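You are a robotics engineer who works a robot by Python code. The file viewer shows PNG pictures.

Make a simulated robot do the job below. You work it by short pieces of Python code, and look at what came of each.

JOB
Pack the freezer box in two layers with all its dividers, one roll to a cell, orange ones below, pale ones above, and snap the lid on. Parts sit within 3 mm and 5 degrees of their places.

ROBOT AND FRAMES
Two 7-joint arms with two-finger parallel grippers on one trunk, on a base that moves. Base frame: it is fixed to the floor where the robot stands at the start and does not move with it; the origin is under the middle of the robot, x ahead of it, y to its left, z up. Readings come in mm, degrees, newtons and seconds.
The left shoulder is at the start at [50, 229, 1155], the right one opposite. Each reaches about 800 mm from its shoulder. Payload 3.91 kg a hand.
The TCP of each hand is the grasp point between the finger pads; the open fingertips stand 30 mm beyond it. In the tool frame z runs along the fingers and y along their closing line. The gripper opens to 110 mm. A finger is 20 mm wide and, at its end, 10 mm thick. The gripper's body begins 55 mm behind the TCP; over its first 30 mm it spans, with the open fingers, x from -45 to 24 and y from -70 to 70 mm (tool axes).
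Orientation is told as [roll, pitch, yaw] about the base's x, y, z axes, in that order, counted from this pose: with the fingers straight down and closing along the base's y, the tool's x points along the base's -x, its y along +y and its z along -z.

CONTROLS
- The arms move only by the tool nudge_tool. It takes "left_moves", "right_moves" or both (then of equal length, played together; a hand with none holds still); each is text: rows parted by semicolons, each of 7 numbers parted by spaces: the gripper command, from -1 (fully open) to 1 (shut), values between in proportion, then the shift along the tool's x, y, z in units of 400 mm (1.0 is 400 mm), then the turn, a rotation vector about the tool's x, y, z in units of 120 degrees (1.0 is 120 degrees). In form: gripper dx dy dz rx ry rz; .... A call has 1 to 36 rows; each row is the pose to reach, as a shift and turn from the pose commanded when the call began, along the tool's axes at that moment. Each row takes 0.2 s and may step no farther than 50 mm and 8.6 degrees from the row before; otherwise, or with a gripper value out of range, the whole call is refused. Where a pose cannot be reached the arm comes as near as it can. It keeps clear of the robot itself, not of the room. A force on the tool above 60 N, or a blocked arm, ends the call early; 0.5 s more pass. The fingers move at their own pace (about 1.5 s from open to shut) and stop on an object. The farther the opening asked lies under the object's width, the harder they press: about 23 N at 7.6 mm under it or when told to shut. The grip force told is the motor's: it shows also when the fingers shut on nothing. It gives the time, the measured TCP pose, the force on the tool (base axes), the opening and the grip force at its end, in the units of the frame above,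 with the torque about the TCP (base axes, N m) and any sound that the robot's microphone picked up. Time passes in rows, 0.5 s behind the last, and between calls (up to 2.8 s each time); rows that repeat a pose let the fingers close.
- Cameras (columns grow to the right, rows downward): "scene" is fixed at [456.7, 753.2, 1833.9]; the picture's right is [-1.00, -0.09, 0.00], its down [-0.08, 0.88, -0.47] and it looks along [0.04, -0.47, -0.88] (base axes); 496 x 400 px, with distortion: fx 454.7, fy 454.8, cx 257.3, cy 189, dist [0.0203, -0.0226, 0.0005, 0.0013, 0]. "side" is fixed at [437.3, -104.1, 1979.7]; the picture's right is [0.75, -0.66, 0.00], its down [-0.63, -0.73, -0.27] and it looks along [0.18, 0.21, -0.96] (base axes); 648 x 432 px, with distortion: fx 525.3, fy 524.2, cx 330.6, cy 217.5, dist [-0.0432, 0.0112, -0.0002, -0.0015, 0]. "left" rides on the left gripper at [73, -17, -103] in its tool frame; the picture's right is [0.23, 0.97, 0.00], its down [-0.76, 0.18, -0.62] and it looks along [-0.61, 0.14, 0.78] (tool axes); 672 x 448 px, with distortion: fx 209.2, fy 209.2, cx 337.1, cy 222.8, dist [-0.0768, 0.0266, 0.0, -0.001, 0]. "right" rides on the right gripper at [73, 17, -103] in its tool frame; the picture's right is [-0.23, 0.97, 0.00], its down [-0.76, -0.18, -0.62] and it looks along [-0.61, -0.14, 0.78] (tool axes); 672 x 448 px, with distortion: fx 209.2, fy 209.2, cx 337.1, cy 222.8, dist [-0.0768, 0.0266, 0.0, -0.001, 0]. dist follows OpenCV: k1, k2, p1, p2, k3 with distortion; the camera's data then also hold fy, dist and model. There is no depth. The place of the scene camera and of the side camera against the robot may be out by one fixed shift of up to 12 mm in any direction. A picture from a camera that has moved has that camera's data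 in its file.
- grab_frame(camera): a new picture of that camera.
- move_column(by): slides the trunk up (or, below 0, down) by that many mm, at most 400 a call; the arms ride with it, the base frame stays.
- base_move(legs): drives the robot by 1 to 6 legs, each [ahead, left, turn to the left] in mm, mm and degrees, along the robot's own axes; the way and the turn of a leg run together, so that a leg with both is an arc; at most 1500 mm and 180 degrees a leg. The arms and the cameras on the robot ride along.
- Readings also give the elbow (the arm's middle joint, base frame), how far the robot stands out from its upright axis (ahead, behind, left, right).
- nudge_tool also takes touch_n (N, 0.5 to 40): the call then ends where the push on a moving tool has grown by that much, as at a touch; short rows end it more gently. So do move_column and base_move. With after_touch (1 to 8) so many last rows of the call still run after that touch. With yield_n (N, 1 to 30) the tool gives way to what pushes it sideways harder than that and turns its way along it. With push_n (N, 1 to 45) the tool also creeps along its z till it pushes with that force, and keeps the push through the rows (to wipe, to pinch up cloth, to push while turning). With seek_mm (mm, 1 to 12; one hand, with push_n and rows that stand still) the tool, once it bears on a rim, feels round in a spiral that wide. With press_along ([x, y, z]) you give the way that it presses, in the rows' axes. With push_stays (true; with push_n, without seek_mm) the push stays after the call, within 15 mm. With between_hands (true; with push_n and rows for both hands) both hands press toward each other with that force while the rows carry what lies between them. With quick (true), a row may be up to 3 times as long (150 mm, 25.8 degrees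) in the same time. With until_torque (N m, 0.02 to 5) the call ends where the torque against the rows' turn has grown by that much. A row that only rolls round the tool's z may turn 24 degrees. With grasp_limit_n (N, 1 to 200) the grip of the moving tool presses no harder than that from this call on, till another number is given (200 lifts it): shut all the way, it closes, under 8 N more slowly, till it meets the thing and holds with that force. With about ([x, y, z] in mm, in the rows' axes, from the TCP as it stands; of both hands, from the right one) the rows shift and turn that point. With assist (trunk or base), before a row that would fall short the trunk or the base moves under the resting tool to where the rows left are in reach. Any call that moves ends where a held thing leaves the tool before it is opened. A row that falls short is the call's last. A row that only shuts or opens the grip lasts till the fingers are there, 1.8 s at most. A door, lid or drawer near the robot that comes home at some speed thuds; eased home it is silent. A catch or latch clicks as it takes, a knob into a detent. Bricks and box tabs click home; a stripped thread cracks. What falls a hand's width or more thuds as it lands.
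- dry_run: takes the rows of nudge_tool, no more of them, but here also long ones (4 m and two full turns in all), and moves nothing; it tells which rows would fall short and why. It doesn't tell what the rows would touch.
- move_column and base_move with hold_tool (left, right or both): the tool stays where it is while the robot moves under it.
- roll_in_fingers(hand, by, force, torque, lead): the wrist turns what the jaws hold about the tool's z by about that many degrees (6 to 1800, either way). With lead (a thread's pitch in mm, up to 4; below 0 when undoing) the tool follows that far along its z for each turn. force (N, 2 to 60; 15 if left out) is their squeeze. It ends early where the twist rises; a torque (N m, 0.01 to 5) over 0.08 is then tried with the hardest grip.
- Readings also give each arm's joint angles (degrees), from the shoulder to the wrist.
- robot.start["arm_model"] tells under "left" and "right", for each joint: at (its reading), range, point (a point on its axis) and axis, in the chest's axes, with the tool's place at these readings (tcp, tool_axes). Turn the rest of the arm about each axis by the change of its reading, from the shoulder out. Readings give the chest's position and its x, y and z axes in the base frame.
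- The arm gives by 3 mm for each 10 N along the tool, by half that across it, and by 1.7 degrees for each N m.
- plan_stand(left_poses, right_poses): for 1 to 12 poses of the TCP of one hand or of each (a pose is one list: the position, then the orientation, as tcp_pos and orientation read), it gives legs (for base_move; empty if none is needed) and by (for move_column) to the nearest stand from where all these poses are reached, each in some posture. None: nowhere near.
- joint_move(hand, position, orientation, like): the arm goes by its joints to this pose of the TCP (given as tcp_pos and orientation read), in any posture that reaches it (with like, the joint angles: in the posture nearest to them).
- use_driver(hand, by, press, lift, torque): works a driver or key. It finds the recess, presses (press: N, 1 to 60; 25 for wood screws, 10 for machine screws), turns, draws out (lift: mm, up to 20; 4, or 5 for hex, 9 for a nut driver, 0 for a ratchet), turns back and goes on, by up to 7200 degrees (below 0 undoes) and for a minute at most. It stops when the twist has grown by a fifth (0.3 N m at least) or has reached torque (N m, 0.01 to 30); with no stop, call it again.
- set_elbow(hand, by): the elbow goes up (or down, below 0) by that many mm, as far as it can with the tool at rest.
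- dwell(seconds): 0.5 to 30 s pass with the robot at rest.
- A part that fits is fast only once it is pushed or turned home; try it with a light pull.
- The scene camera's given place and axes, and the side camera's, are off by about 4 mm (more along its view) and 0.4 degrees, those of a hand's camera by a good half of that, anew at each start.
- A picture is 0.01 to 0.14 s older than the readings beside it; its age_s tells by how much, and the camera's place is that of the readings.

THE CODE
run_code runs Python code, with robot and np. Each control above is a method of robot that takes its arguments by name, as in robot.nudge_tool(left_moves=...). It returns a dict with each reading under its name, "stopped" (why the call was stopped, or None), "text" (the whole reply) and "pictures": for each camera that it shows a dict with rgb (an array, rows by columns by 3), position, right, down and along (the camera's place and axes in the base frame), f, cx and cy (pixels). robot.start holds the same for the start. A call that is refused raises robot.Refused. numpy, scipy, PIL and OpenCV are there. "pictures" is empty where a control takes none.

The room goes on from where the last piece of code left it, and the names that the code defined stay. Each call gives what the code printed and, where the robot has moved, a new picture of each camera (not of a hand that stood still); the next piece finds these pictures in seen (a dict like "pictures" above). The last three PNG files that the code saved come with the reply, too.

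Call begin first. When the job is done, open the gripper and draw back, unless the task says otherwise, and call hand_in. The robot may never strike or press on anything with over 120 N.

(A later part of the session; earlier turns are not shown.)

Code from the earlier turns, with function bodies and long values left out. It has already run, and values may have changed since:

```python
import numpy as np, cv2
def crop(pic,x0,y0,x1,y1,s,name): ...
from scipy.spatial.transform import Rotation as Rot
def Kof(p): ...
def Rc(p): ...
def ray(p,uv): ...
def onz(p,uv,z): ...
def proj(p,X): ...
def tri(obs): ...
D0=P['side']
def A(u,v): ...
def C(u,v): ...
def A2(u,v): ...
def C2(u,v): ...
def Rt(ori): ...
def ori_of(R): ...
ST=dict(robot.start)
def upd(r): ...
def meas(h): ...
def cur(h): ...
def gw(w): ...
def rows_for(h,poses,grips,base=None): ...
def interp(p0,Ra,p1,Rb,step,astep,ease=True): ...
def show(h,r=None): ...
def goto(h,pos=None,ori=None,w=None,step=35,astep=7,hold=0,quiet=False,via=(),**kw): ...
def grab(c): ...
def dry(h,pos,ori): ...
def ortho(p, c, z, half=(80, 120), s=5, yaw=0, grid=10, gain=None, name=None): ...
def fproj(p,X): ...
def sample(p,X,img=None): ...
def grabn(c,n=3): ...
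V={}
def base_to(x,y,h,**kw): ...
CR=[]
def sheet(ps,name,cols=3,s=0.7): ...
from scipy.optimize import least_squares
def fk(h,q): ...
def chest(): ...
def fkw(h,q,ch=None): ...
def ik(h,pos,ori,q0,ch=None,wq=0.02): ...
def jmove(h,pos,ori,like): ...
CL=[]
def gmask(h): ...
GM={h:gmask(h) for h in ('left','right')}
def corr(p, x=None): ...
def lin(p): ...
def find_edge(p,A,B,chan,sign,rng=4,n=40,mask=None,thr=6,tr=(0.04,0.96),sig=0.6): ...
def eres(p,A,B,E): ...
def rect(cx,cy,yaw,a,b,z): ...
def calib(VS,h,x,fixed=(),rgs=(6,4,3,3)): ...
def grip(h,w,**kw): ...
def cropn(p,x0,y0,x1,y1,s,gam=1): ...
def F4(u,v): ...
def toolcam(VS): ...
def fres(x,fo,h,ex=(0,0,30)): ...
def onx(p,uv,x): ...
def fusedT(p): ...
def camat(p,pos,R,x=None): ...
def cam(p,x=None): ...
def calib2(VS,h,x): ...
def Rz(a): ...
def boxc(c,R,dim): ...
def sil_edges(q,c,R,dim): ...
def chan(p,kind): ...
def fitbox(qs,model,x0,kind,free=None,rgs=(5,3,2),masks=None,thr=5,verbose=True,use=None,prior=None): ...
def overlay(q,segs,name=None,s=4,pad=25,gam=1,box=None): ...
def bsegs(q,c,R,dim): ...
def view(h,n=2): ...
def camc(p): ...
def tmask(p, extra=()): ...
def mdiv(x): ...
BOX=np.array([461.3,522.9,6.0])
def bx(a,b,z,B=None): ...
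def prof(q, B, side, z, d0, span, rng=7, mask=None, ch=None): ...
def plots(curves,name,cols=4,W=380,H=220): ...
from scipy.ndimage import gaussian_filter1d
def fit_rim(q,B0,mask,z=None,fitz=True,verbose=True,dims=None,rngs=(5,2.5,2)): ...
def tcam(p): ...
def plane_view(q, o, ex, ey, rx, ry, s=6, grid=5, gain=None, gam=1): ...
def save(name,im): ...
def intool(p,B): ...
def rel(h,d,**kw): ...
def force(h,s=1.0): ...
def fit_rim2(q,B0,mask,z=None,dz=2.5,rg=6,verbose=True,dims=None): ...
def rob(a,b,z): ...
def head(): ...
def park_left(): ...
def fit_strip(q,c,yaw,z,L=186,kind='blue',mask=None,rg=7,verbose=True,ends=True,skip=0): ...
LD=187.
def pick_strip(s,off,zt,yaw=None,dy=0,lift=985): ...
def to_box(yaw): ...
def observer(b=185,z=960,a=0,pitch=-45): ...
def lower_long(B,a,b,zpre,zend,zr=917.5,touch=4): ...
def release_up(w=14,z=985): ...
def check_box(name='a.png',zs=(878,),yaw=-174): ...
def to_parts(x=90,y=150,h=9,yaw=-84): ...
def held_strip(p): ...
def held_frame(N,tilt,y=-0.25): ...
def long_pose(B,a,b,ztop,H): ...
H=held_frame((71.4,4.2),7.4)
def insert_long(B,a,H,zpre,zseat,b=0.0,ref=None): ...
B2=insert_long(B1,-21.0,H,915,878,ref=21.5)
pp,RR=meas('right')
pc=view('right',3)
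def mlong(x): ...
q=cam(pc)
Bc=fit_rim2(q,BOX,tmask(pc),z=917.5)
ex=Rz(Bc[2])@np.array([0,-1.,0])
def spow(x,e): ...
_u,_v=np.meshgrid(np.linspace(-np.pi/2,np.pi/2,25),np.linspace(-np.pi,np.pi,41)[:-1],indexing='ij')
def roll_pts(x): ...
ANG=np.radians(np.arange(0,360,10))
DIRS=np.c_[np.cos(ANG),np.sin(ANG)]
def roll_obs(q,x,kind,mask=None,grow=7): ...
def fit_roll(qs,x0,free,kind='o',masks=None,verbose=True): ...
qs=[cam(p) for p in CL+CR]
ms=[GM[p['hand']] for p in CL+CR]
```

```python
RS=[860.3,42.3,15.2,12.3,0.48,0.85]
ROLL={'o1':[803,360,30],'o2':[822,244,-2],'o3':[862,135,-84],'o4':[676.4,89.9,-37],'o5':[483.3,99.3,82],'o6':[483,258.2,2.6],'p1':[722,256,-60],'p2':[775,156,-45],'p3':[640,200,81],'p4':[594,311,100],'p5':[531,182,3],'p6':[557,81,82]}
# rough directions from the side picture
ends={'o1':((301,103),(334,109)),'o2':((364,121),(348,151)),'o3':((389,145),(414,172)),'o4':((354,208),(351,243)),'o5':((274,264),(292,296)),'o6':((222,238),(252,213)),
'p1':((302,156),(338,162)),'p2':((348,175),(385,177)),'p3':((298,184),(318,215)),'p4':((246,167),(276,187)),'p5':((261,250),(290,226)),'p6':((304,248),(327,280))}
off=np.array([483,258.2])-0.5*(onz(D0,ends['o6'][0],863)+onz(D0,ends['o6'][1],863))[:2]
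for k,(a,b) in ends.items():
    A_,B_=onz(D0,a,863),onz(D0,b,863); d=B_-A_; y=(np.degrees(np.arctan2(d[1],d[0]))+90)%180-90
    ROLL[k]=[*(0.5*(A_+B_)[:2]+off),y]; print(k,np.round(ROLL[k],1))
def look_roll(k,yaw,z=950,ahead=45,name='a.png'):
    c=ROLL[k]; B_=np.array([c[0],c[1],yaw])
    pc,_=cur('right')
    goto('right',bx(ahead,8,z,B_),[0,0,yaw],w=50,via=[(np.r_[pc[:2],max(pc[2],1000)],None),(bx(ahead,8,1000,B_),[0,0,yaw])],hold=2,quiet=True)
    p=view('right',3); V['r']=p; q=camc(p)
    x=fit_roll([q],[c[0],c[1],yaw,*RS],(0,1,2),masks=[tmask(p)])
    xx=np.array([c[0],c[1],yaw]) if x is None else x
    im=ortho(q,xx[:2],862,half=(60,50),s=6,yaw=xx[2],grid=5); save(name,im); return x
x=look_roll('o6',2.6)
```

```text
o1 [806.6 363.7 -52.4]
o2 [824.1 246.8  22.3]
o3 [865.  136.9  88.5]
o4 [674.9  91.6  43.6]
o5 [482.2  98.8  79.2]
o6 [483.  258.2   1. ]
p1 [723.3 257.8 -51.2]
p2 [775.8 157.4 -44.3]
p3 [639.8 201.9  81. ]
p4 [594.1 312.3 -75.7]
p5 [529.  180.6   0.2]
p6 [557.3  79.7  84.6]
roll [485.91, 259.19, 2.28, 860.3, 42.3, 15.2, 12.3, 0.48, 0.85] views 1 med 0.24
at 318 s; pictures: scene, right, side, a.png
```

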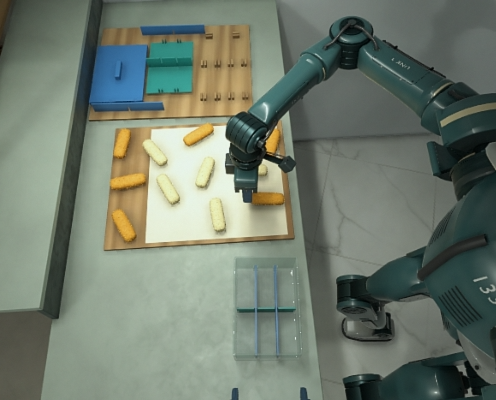

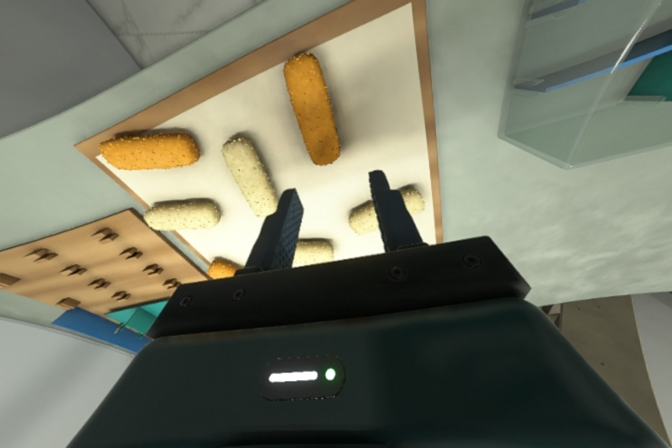

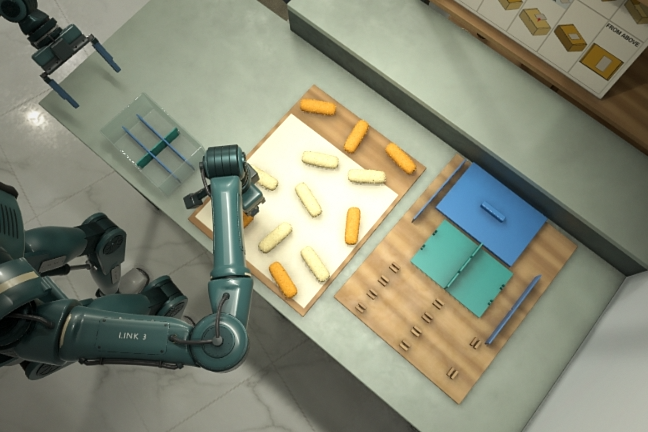

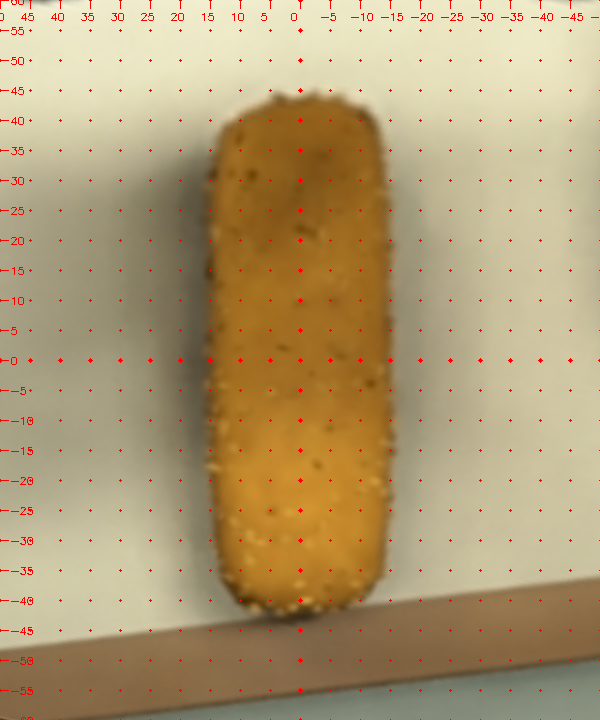

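```python
def pick_roll(x,zt=885.5,lim=10,w=48):
    o=[0,0,x[2]]
    goto('right',[x[0],x[1],915],o,w=w,hold=1,quiet=True)
    r=goto('right',[x[0],x[1],zt],o,step=6,touch_n=4,quiet=True)
    if r['stopped']: show('right'); return False
    grip('right',0,n=7,grasp_limit_n=lim)
    if not 20<ST['right_width']<36: return False
    rel('right',[0,0,25],step=10,quiet=True)
    goto('right',[x[0],x[1],1000],step=25,hold=1); return 20<ST['right_width']<36
ok=pick_roll(x)
if ok:
    goto('right',bx(0,48,975),[0,0,-84],via=[(bx(0,48,1000),[0,0,-84])],hold=2,step=30); p=view('right',3); po=view('left',3); V['r1']=p
    pR,RR=fusedT(p)
    save('b.png',plane_view(cam(po),pR+RR[:,0]*30,RR[:,1],RR[:,2],(-40,40),(0,60),s=10))
    save('a.png',plane_view(tcam(p),(0,0,25),(1,0,0),(0,1,0),(-10,60),(-30,30),s=10))
```

```text
right t 323.5 pos [484.0, 259.1, 885.5] ori [0.0, 0.3, 2.0] F [-0.2, -0.1, 0.9] T [0.02, 0.0, 0.0] w 29.6 gf 8.6 stop None 
right t 326.5 pos [483.1, 260.2, 1000.8] ori [0.0, 0.3, 2.0] F [-0.3, 0.0, -0.7] T [0.03, -0.03, 0.02] w 29.6 gf 8.5 stop None 
right t 330.2 pos [455.9, 571.2, 974.2] ori [0.0, -0.2, -84.0] F [-0.3, 0.5, -1.2] T [-0.01, -0.02, 0.0] w 29.6 gf 8.8 stop None
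at 330 s; pictures: scene, right, side, b.png, a.png
```

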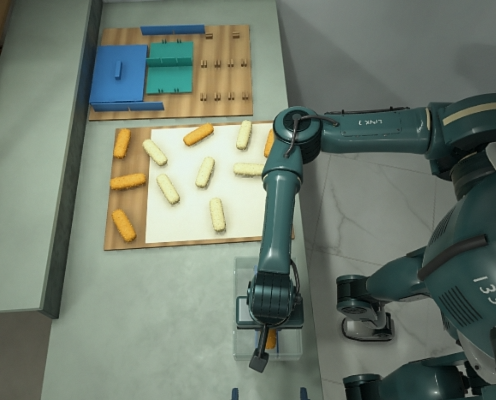

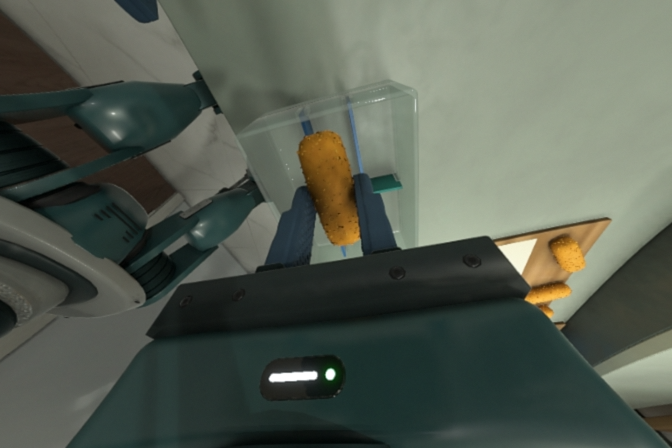

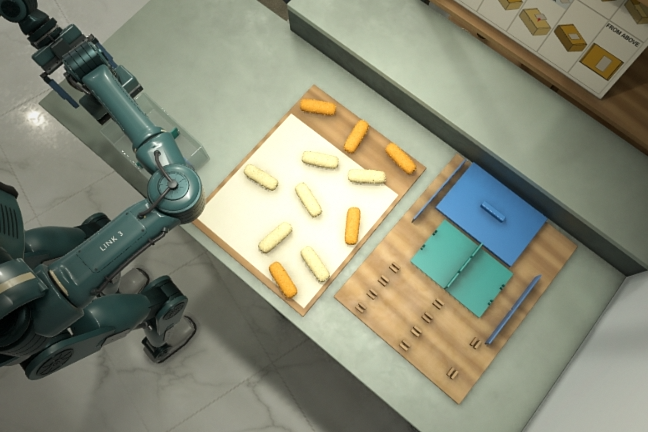

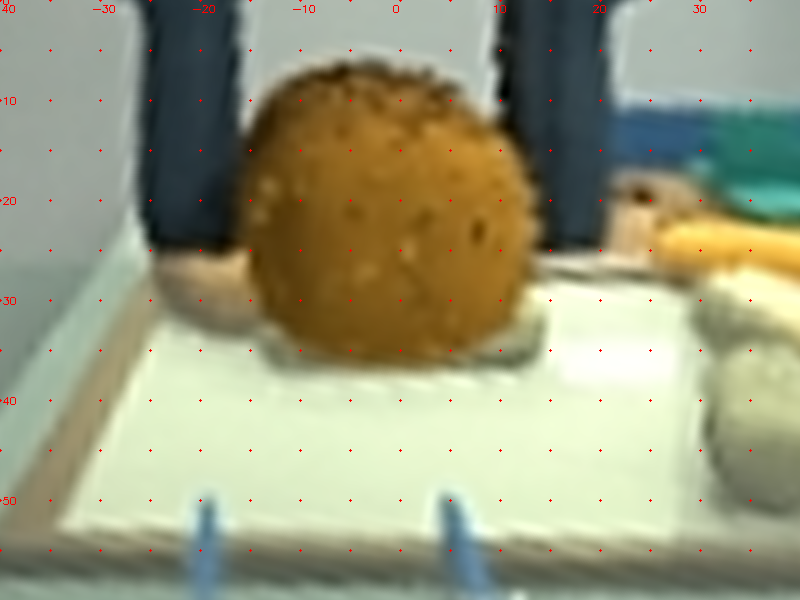

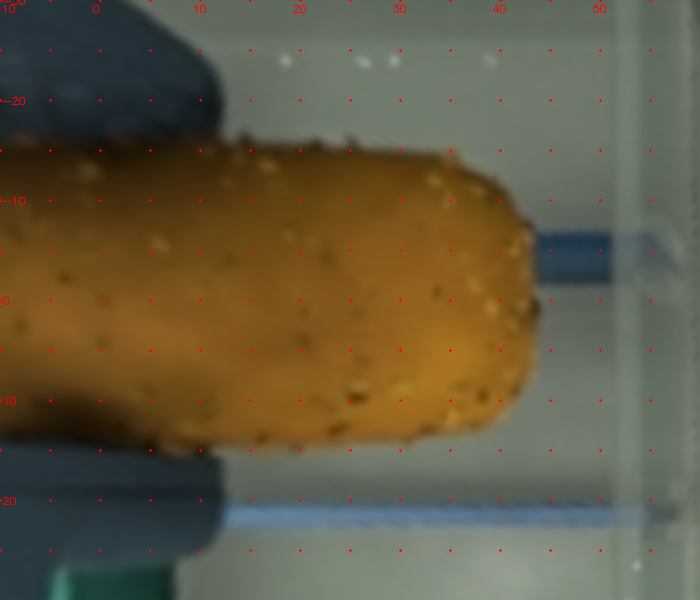

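```python
HR=[((0,0,24),(90,34,30))]
def held_roll(p,kind='o'):
    q=tcam(p); s=np.arange(30,56,0.2); yy=np.linspace(-5,5,11)
    X=np.stack(np.broadcast_arrays(s[None,:],yy[:,None],np.array(24.5)),-1)
    r=q['rgb'].astype(np.float32); ch=(r[...,0]-r[...,2])/(r[...,0]+10)
    g=gaussian_filter1d(np.median(sample(q,X,ch),0),3); e=s[np.argmin(np.gradient(g))]
    print('held roll near end',round(e,1)); return e-42.8
def fit_grid(p,B,zt,extra=HR):
    q=camc(p); m=tmask(p,extra); B2=fit_rim2(q,B,m,z=917.5,rg=5); out=[]
    for a in (-21.2,21.6):
        try:
            sb,eb=fit_strip(q,bx(a,0,0,B2),B2[2]+90,zt,L=LD,mask=m,verbose=False); out.append(np.round((Rz(B2[2]).T@(np.r_[sb[:2]-B2[:2],0]))[0],1))
        except Exception as ex: out.append(None)
    print('strips at',out); return B2
ex_=held_roll(p)
B=np.array([461,522.6,6.12])
goto('right',bx(0,25,972,B),[0,0,-84],hold=2,quiet=True); p=view('right',3)
B1=fit_grid(p,B,878)
goto('right',bx(0.6,48.3-ex_,955,B1),[0,0,-83.9],quiet=True)
r=goto('right',bx(0.6,48.3-ex_,911,B1),step=7,touch_n=3)
V['r2']=view('right',2); po=view('left',2)
save('b.png',cropn(po,250,95,420,235,7))
```

```text
held roll near end 43.8
rim [463.26, 522.87, 6.01, 919.14] n [6, 0, 3, 5] of [6, 0, 4, 6] med 0.06 [-0.01, 0.0, -0.03, -0.01]
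strips at [np.float64(-19.1), np.float64(21.6)]
right t 333.9 pos [458.1, 570.9, 909.4] ori [-0.1, -0.2, -84.0] F [-0.1, 0.2, -1.1] T [0.0, 0.01, -0.02] w 29.6 gf 8.5 stop None
at 334 s; pictures: scene, right, side, b.png
```

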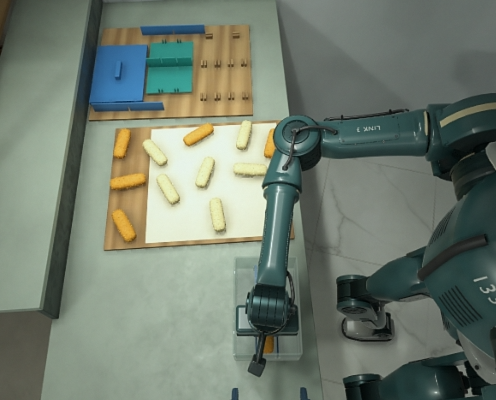

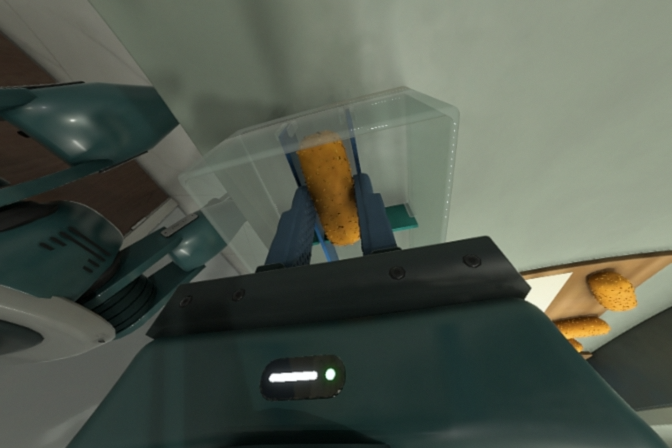

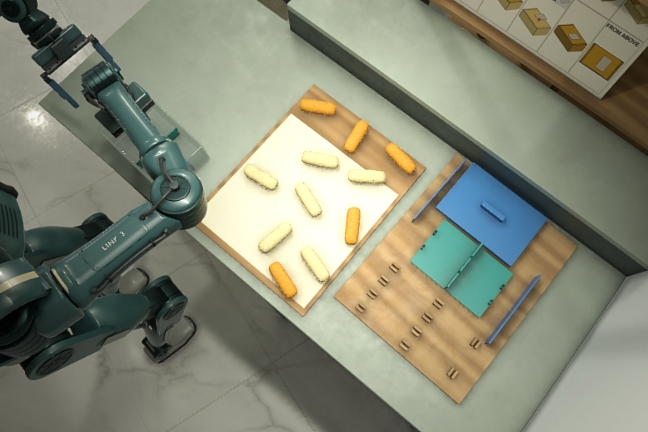

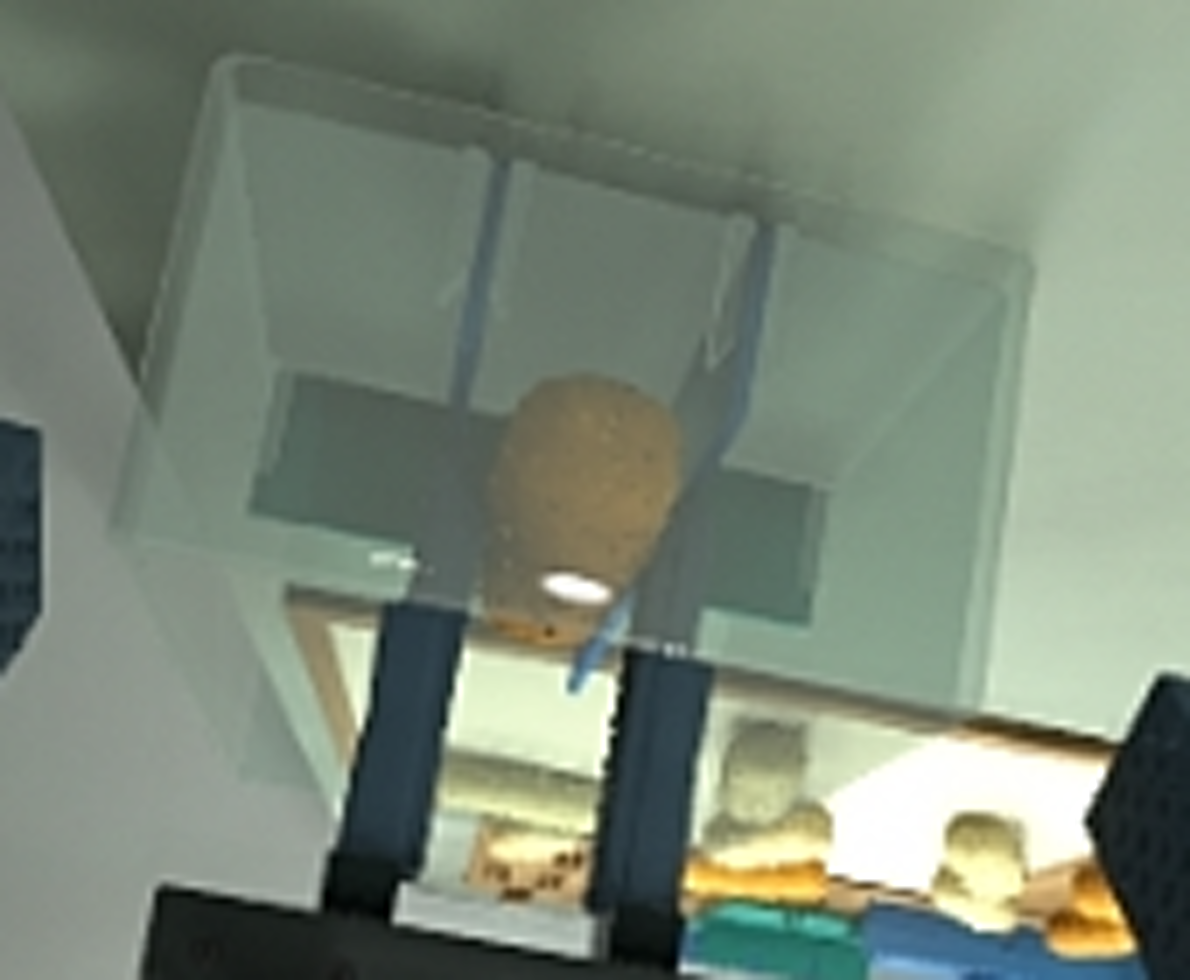

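```python
r=grip('right',36,n=4); print(r['text'][-300:])
rel('right',[0,0,50],step=12,quiet=True)
Bq=check_box('a.png',zs=(860,))
po=view('left',2); save('b.png',cropn(po,250,95,420,235,6))
```

```text
right t 335.1 pos [458.1, 570.9, 909.5] ori [-0.1, -0.2, -84.0] F [0.0, -0.3, -0.6] T [0.01, 0.0, 0.02] w 35.5 gf 0.0 stop None 
joints allow a turn about the tool's z of: [190.0, -160.0]
trunk travel left (down, up): [-400.0, 103.0]
robot x, y, heading: [49.7, 479.7, 5.7]
stands out: [481.0, 295.0, 573.0, 295.0]
chest position: [50.7, 479.6, 1180.3]
chest axes: [[0.9949, 0.1004, 0.0], [-0.1004, 0.9949, 0.0], [0.0, 0.0, 1.0]]
rim [460.9, 523.21, 6.03, 917.55] n [3, 4, 7, 5] of [3, 4, 7, 5] med 0.07 [-0.06, 0.04, -0.02, 0.02]
at 340 s; pictures: scene, right, side, a.png, b.png
```

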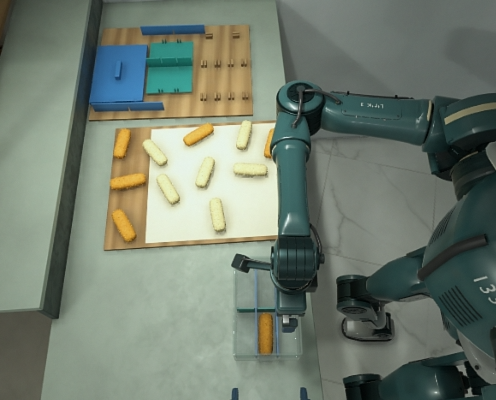

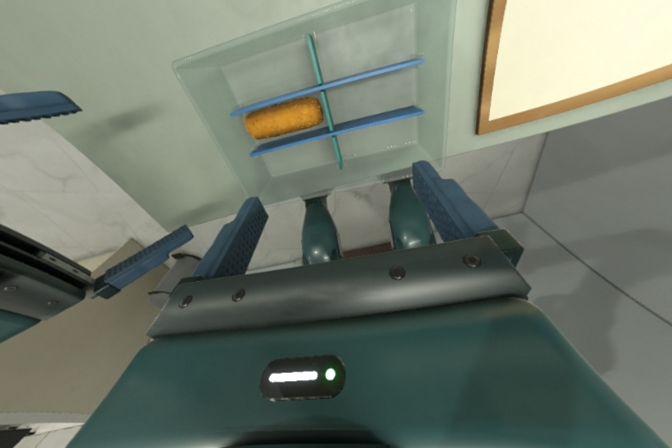

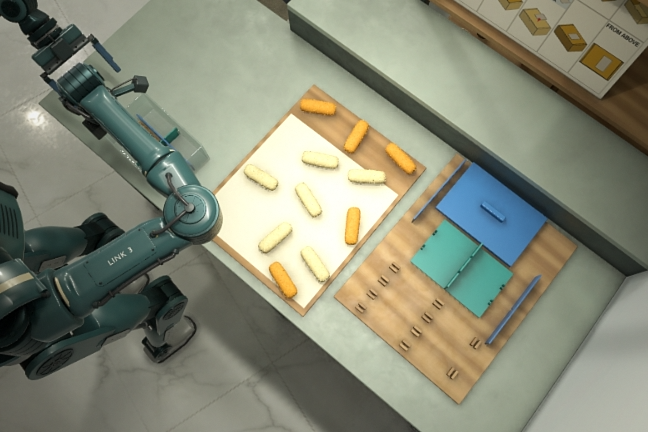

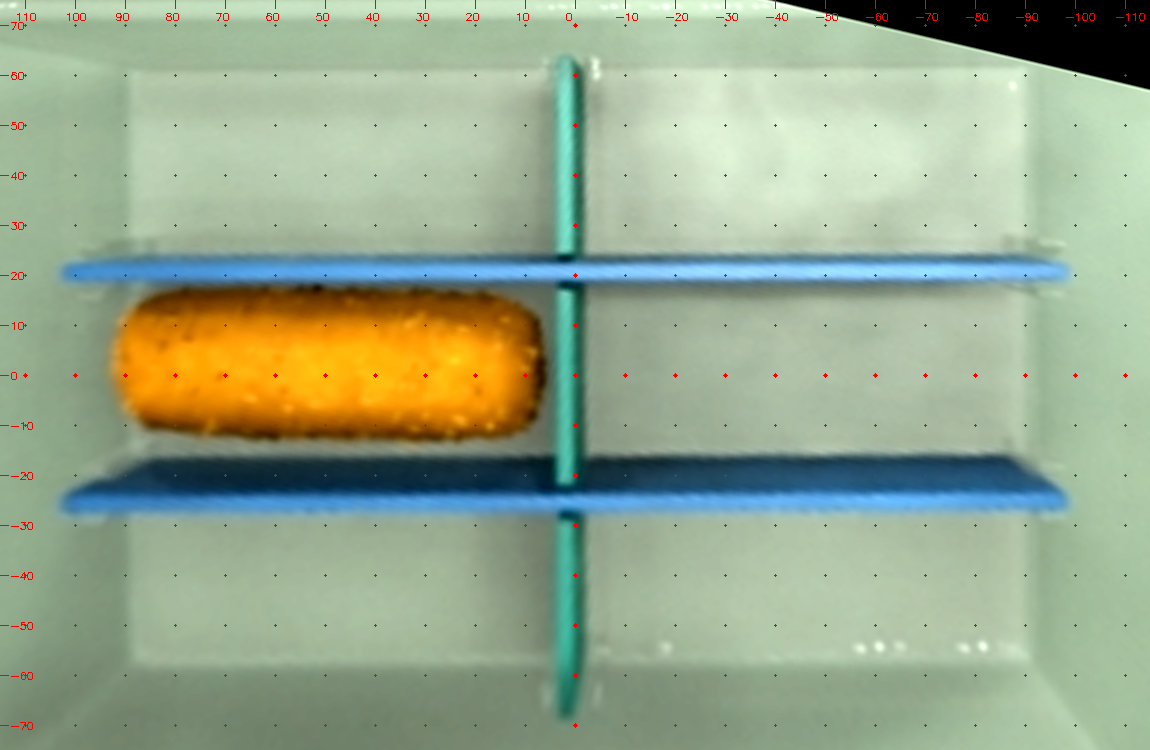

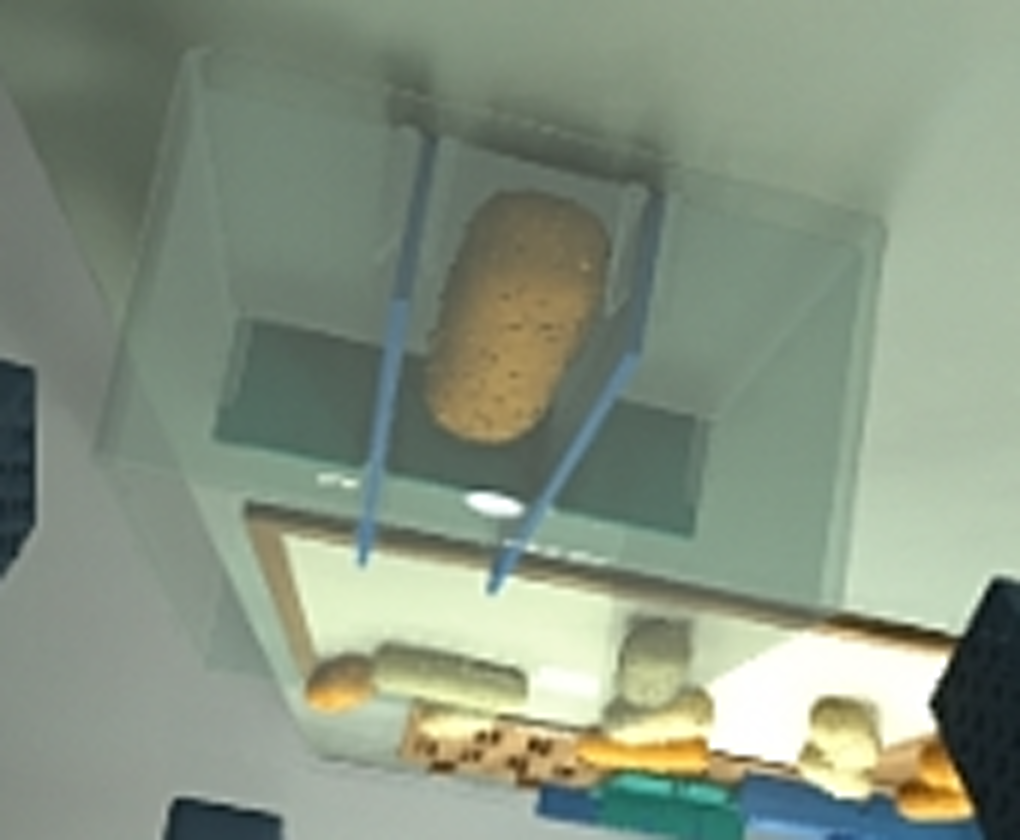

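```python
def roll_pose(B,a,b,cz,th,ex):
    R=Rz(B[2])@Rot.from_euler('y',-th,degrees=True).as_matrix()@Rt([0,0,-90])
    return bx(a,b,cz,B)-R@np.array([ex,-0.4,24.5]),R
BM=np.array([461.0,523.0,6.1])
def over_box(b,zt,kind='o'):
    goto('right',bx(0,22,975,BM),[0,0,-83.9],via=[(np.r_[cur('right')[0][:2],1000],None),(bx(0,22,1000,BM),[0,0,-83.9])],hold=2,step=30,quiet=True)
    p=view('right',3); V['r1']=p; ex=held_roll(p,kind); B1=fit_grid(p,BM,zt)
    d=p['cmd'][0]-fusedT(p)[0]; print('prior in cmd frame',BM[:2]+d[:2],'dz',round(d[2],1))
    B=np.r_[0.6*B1[:2]+0.4*(BM[:2]+d[:2]),BM[2]]; return B,ex,0.5*(B1[3]-917.5+d[2])
def lower_roll(B,a,b,cz,th,ex):
    goto('right',*roll_pose(B,a,b,942,th,ex),hold=1,quiet=True)
    r=goto('right',*roll_pose(B,a,b,cz,th,ex),step=6,touch_n=3,hold=1)
    pp,RR=meas('right'); c=pp+RR@np.array([ex,-0.4,24.5]); print('roll centre by reading',Rz(BM[2]).T@(c-np.r_[BM[:2],0]))
    return r
x=look_roll('o5',-98,name='c.png')
ok=pick_roll(x)
if ok:
    B,ex_,dz=over_box(48.3,878)
    r=lower_roll(B,35.3,48.3,891.5+dz,18,ex_); force('right')
    po=view('left',2); save('b.png',cropn(po,250,95,420,235,7))
```

```text
roll [485.61, 99.3, -97.62, 860.3, 42.3, 15.2, 12.3, 0.48, 0.85] views 1 med 0.47
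right t 353.1 pos [485.4, 100.6, 885.8] ori [-0.2, 0.0, -97.6] F [0.2, 0.5, 0.3] T [0.0, -0.04, -0.01] w 29.7 gf 8.5 stop None 
right t 356.1 pos [482.3, 99.4, 999.0] ori [-0.2, 0.1, -97.6] F [0.6, 0.5, -0.8] T [0.01, 0.01, 0.03] w 29.7 gf 9.0 stop None 
held roll near end 42.8
rim [461.78, 521.55, 6.24, 919.2] n [6, 0, 4, 6] of [6, 0, 4, 6] med 0.06 [0.01, 0.0, 0.04, -0.03]
strips at [np.float64(-25.0), np.float64(21.5)]
prior in cmd frame [462.2 520.1] dz 1.4
right t 364.4 pos [484.3, 572.4, 915.1] ori [18.0, 0.0, -83.7] F [-0.3, 0.8, -1.3] T [0.02, 0.0, 0.01] w 29.7 gf 8.4 stop None 
roll centre by reading [ 35.6  46.7 891.7]
mean F [0.8, 0.1, -0.8] T [0.0, -0.01, -0.01] pos [484.5, 572.2, 915.4]
at 365 s; pictures: scene, right, side, c.png, b.png
```

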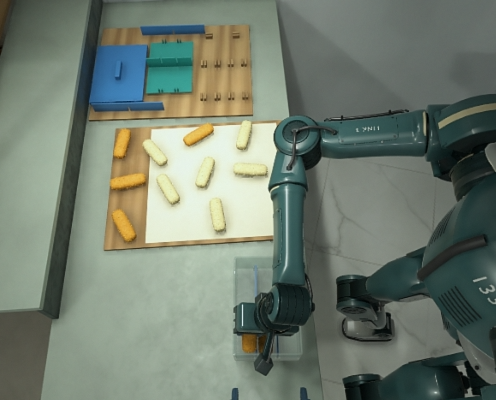

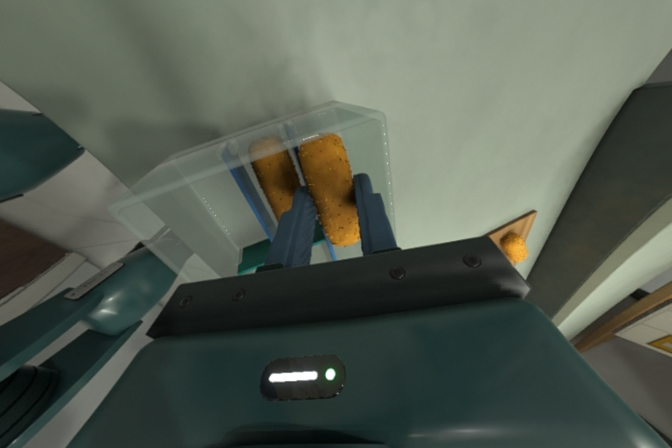

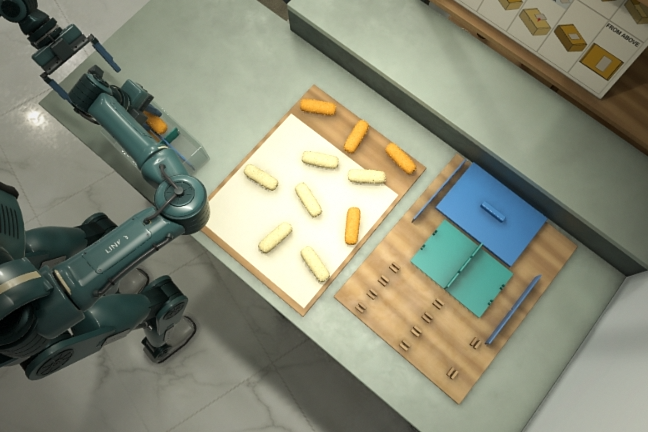

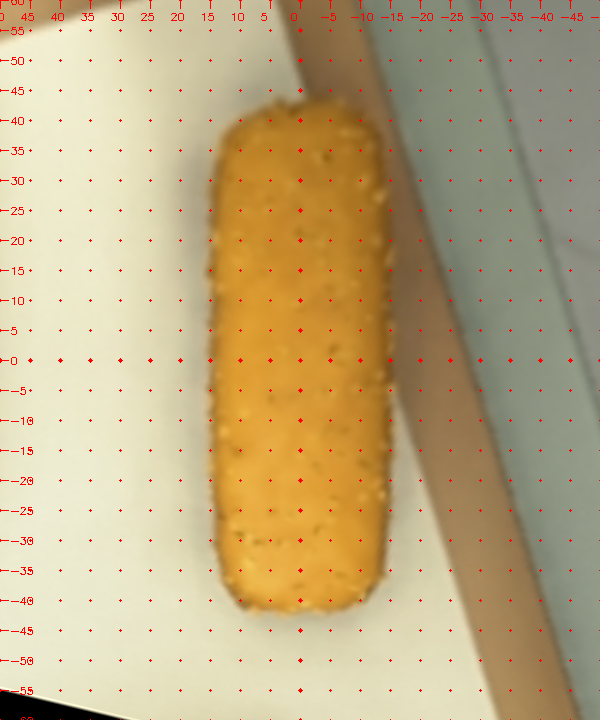

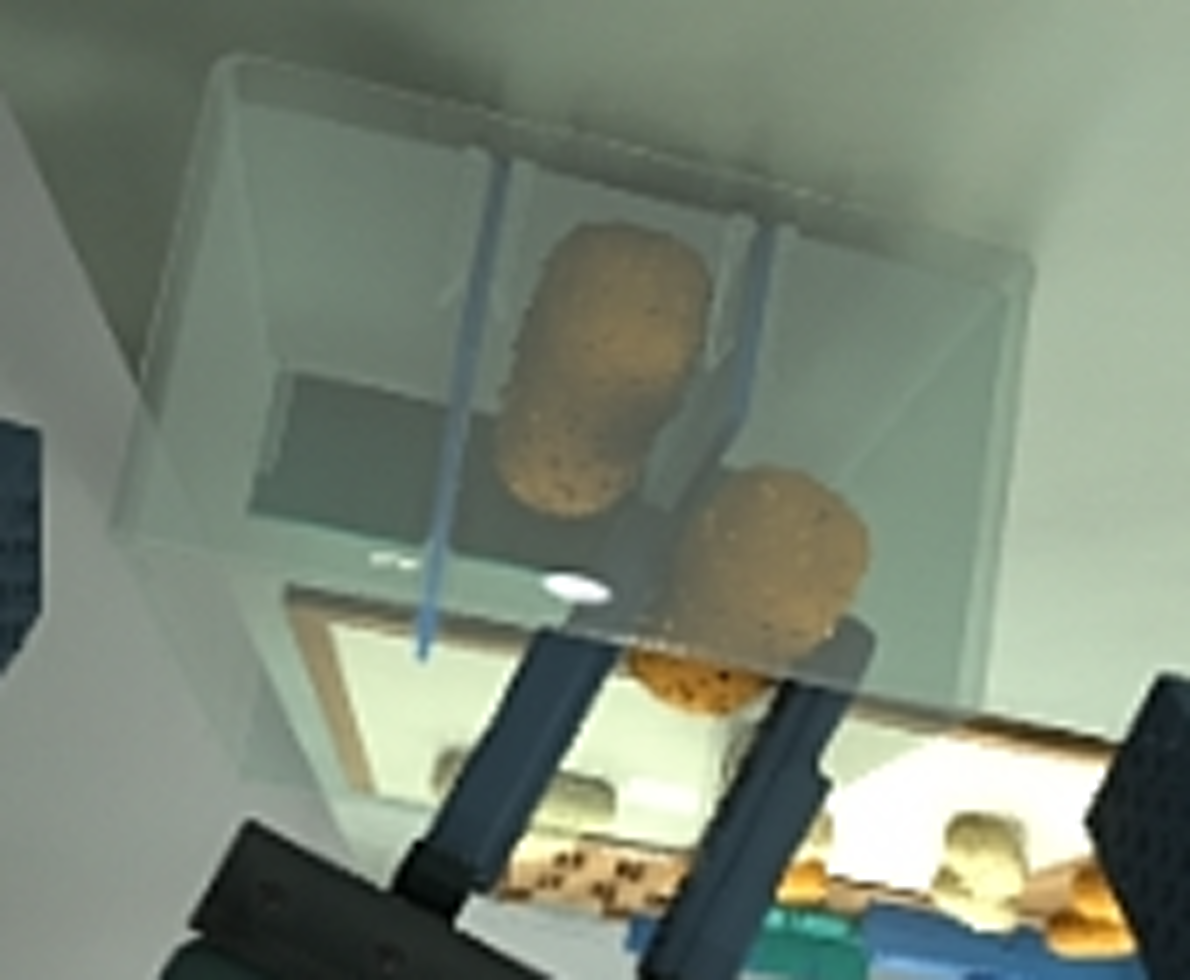

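```python
def roll_here(ex,B):
    p=view('right',3); q=camc(p); B2=fit_rim2(q,B,tmask(p,HR),z=917.5+dz,rg=4,dz=1.5)
    pp,RR=p['cmd']; c=Rz(B2[2]).T@(pp+RR@np.array([ex,-0.4,24.5])-np.r_[B2[:2],B2[3]-917.5]); print('roll centre by picture',c); return c
c=roll_here(ex_,B)
def let_go(sgn,w=34):
    r=grip('right',w,n=4)
    if 'sound' in r['text'] or 'thud' in r['text']: print(r['text'])
    V['lg']=view('left',1)
    r=rel('right',Rz(6.1)@np.array([-sgn*6,0,24]),step=6,touch_n=4,quiet=True)
    if r['stopped']: show('right'); return False
    goto('right',np.r_[cur('right')[0][:2],985],[0,0,-83.9],quiet=True); return True
if abs(c[1]-48.3)<2.5 and 34<c[0]<37:
    let_go(1)
    Bq=check_box('a.png',zs=(860,))
    po=view('left',2); save('b.png',np.hstack([cropn(V['lg'],250,95,420,235,4),cropn(po,250,95,420,235,4)]))
```

```text
rim [463.88, 521.29, 5.0, 919.09] n [1, 0, 0, 4] of [1, 0, 1, 4] med 0.03 [-0.0, 0.0, 0.0, -0.03]
roll centre by picture [ 32.4  48.8 891.4]
at 365 s; pictures: none, as the robot has not moved
```

```python
p=view('right',3); q=camc(p); print(B,dz,q['position'])
save('a.png',np.vstack([ortho(q,B[:2],z+dz,half=(75,115),s=4.5,yaw=B[2],gain=(15,98)) for z in (917.5,878)]))
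```

```text
[461.9 521.    6.1] 1.539449602801426 [ 464.3  644.1 1018.5]
at 365 s; pictures: a.png
```

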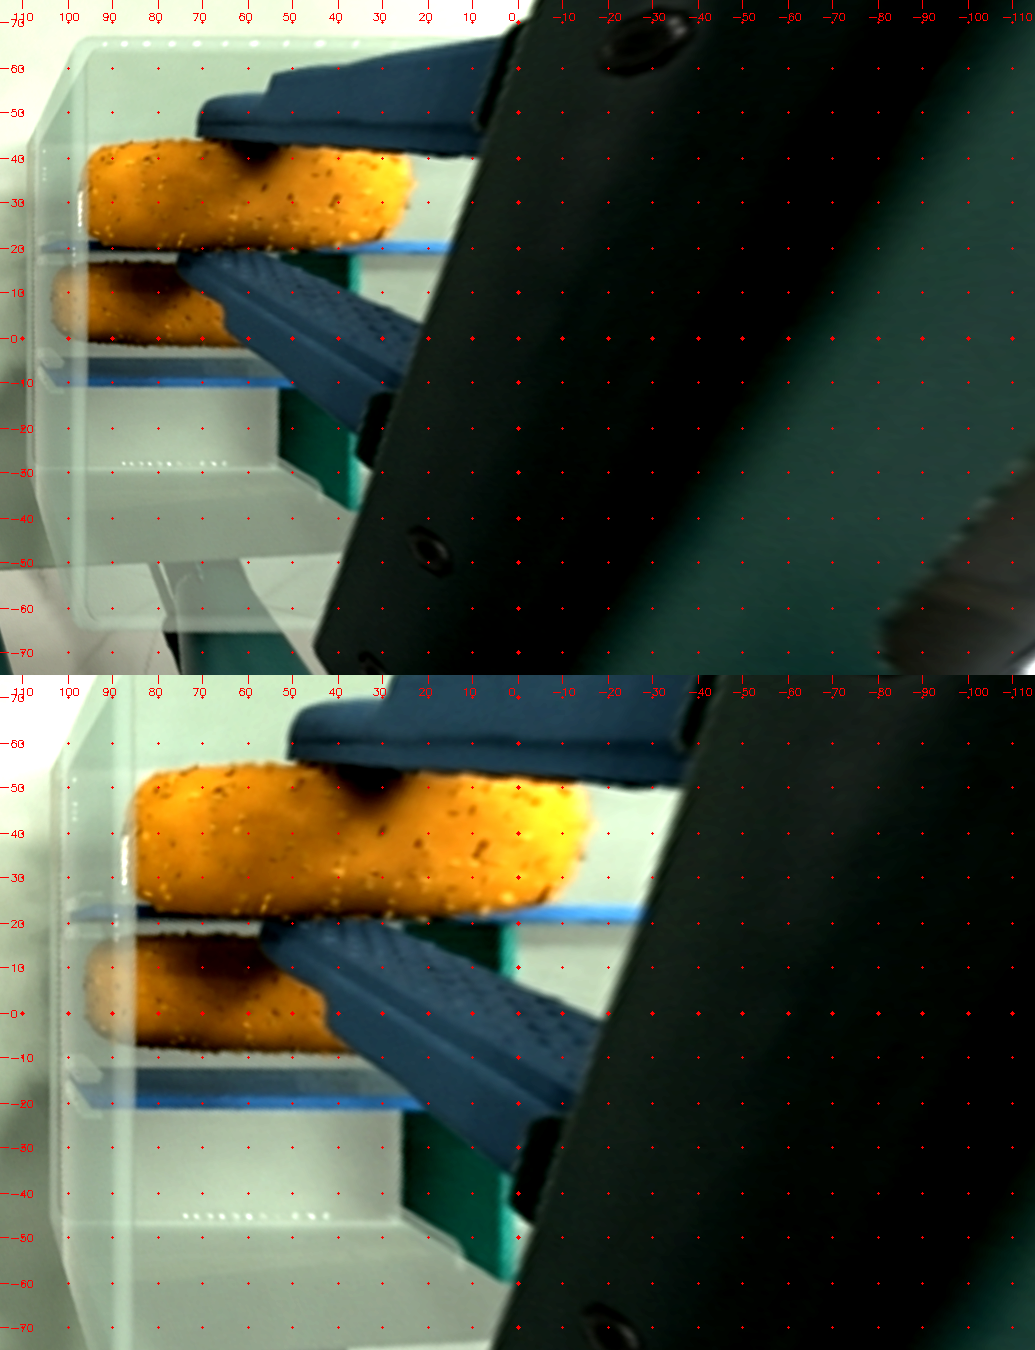

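```python
r=goto('right',*roll_pose(B,36.3,48.3,891.5+dz,18,ex_),hold=2); force('right')
let_go(1)
Bq=check_box('a.png',zs=(860,))
po=view('left',2); save('b.png',np.hstack([cropn(V['lg'],250,95,420,235,4),cropn(po,250,95,420,235,4)]))
```

```text
right t 366.0 pos [484.5, 572.2, 915.4] ori [18.0, 0.0, -83.7] F [-0.7, -0.2, -0.7] T [0.02, 0.02, 0.01] w 29.7 gf 8.9 stop None 
mean F [0.2, -0.9, -0.7] T [0.02, 0.02, 0.01] pos [484.5, 572.3, 915.4]
right t 368.8 pos [484.0, 572.8, 915.9] ori [18.2, 0.0, -84.2] F [-0.2, -0.5, 0.0] T [0.01, 0.01, -0.03] w 34.3 gf 0.1 stop None 
rim [463.53, 523.05, 5.9, 917.96] n [3, 5, 6, 5] of [3, 5, 7, 5] med 0.04 [0.06, -0.03, 0.07, -0.03]
at 375 s; pictures: scene, right, side, a.png, b.png
```

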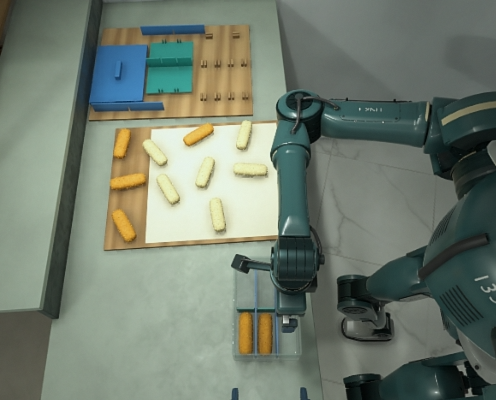

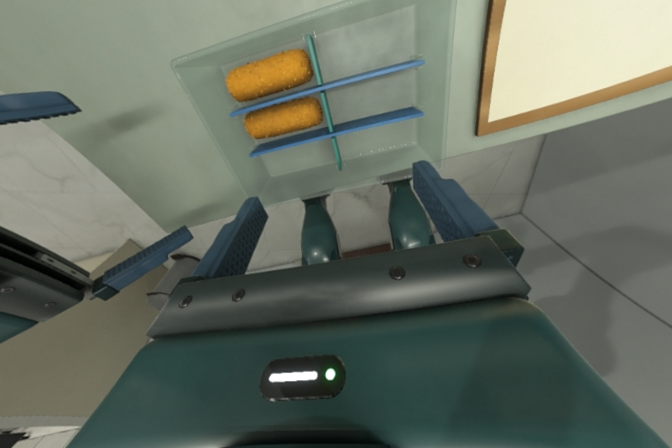

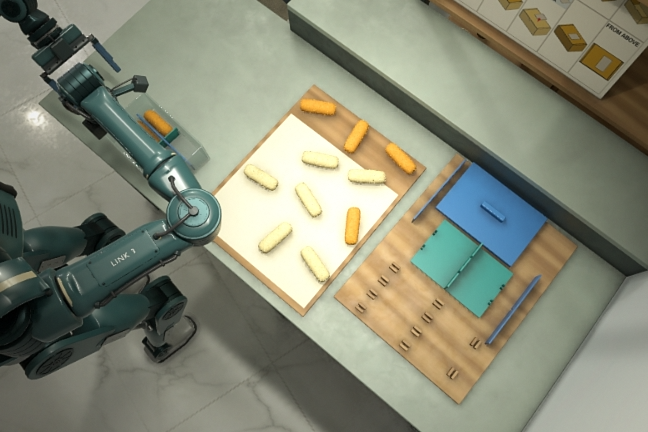

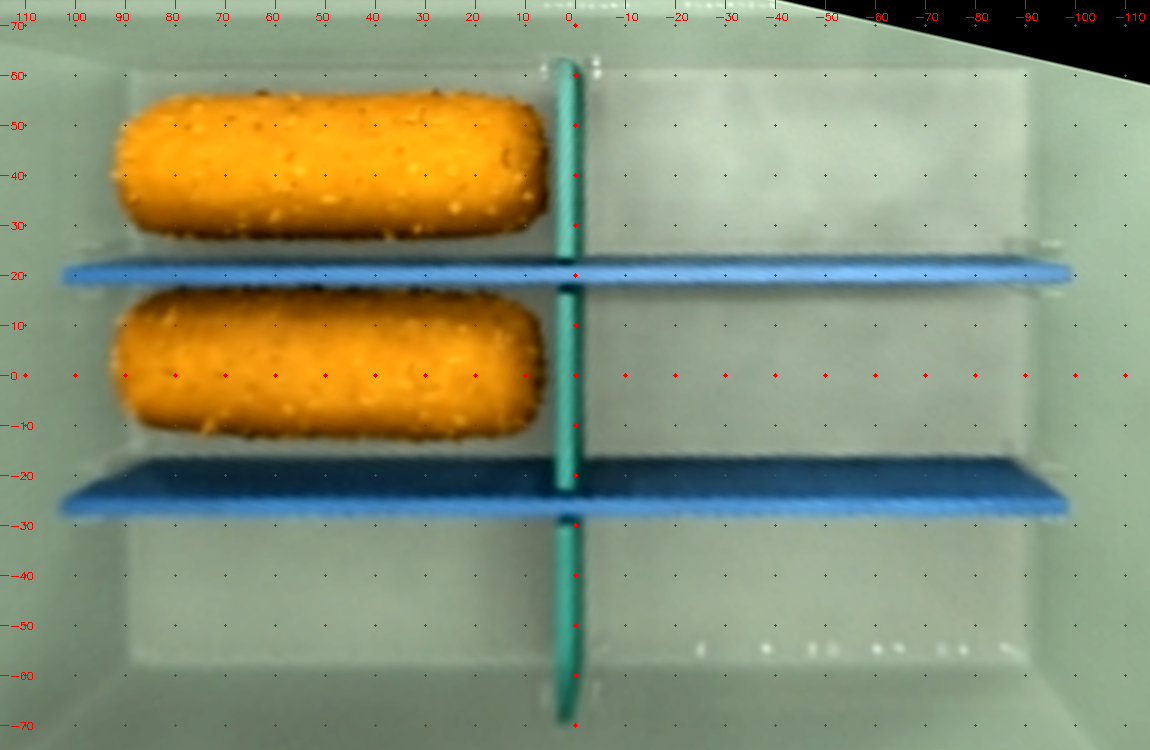

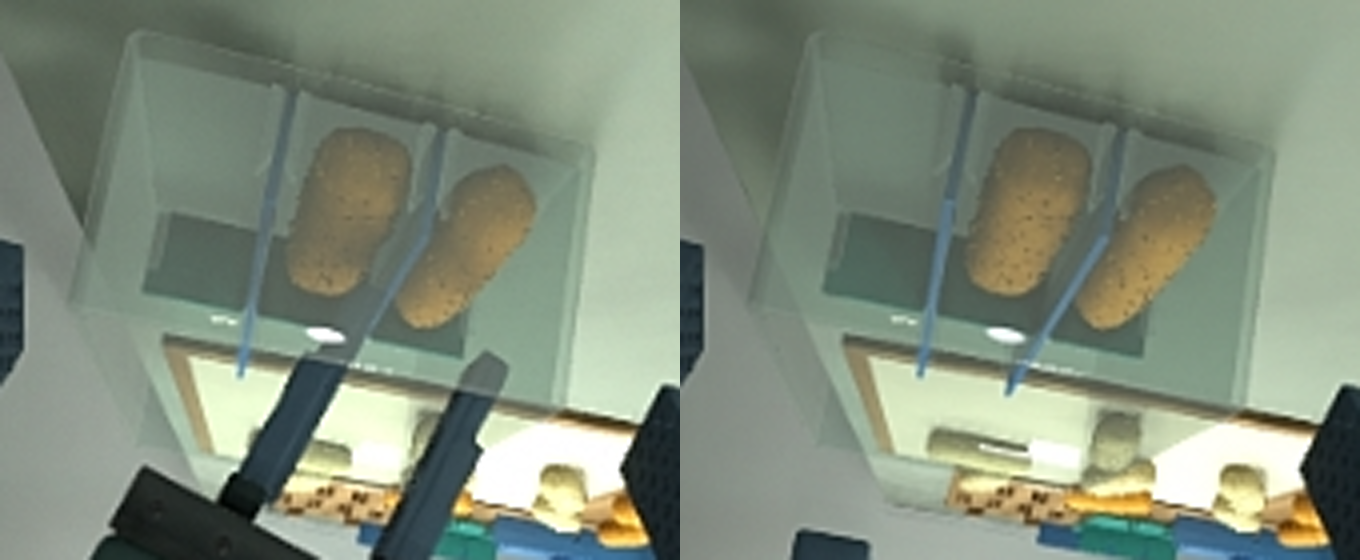

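```python
q=cam(V['chk'])
for n,uv in [('corner',(523,213)),('bin',(195,264)),('cabinet',(130,242)),('cab2',(160,264))]: print(n,onz(q,uv,0))
def chest_at(x,y,h,z=None): return np.array([x,y,ST['chest position'][2] if z is None else z]),Rz(h)
ch=chest_at(85,270,66)
for k,y in [('o4',43.6-180),('o4',43.6),('o3',88.5-180),('o2',22.3),('o2',22.3-180),('o1',-52.4)]:
    for z,ah in ((885,0),(1000,45)):
        pos=bx(ah,0,z,np.r_[ROLL[k][:2],y]); qq,e=ik('right',pos,[0,0,y],[92,50,-92,80,-88,88,-60],ch); print(k,y,z,round(e,1),qq,fkw('right',qq,ch)[2][3])
for o in ([0,0,-84],[18,0,-84],[-18,0,-84],[0,0,-174]):
    qq,e=ik('right',bx(0,-48,915),o,[92,50,-92,100,-88,88,0],ch); print(o,round(e,1),qq,fkw('right',qq,ch)[2][3])
```

```text
corner [-448.6 -664.3    0. ]
bin [-641.3 1821.2    0. ]
cabinet [-344.3 2188.5    0. ]
cab2 [-606.5 2123.8    0. ]
o4 -136.4 885 0.0 [  84.7  134.7 -109.6  106.2  -93.    66.5   -6.2] [ 444.6  -59.3 1195.5]
o4 -136.4 1000 0.8 [ 117.5  147.   -87.6  113.9 -105.2  115.   -14.6] [ 394.   -55.2 1069.1]
o4 43.6 885 21.9 [  55.6  128.9 -103.3  111.5  -90.    45.4 -172. ] [ 484.9  -18.3 1280.7]
o4 43.6 1000 28.2 [  79.8  131.1  -86.4  109.4  -90.    84.8 -172. ] [ 464.7  -47.2 1217.9]
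o3 -91.5 885 0.0 [  83.8   97.2 -112.4   51.1  -70.5   68.6  -72.4] [ 588.9   77.  1178. ]
o3 -91.5 1000 0.0 [ 90.8 105.2 -88.8  52.6 -91.4  91.5 -75.2] [ 567.4   42.1 1182.8]
o2 22.3 885 0.0 [  83.6   95.7 -106.1   70.4  -81.5   69.1 -163.3] [ 593.    85.  1179.1]
o2 22.3 1000 0.0 [  92.7   90.2  -91.2   58.1  -90.8   91.2 -168.5] [ 605.4  113.5 1183.8]
o2 -157.7 885 0.0 [  81.8   95.7 -104.6   70.4  -81.2   68.9   16.7] [ 593.2   85.3 1179.9]
o2 -157.7 1000 0.0 [ 91.6 108.1 -89.8  87.6 -90.6  91.7  23.2] [ 558.1   29.7 1181.2]
o1 -52.4 885 0.0 [ 80.2  82.7 -99.9  69.8 -84.2  71.2 -75.4] [ 616.5  151.  1169.9]
o1 -52.4 1000 0.0 [ 92.8  87.5 -91.6  67.2 -90.3  91.1 -81.9] [ 610.3  127.5 1184.4]
[0, 0, -84] 0.0 [  82.5   68.7  -98.4  127.7 -101.7   79.6   30.2] [ 624.5  226.2 1163.3]
[18, 0, -84] 0.0 [  81.1   61.3 -100.5  133.5 -118.8   92.5   44.8] [ 620.9  265.  1154. ]
[-18, 0, -84] 0.0 [ 81.3  72.5 -97.5 118.9 -82.1  72.7  13.1] [ 624.1  205.9 1163.8]
[0, 0, -174] 0.0 [  79.3   68.8  -94.9  127.7 -102.2   80.7  120. ] [ 624.1  224.7 1157.5]
at 375 s; pictures: none, as the robot has not moved
```

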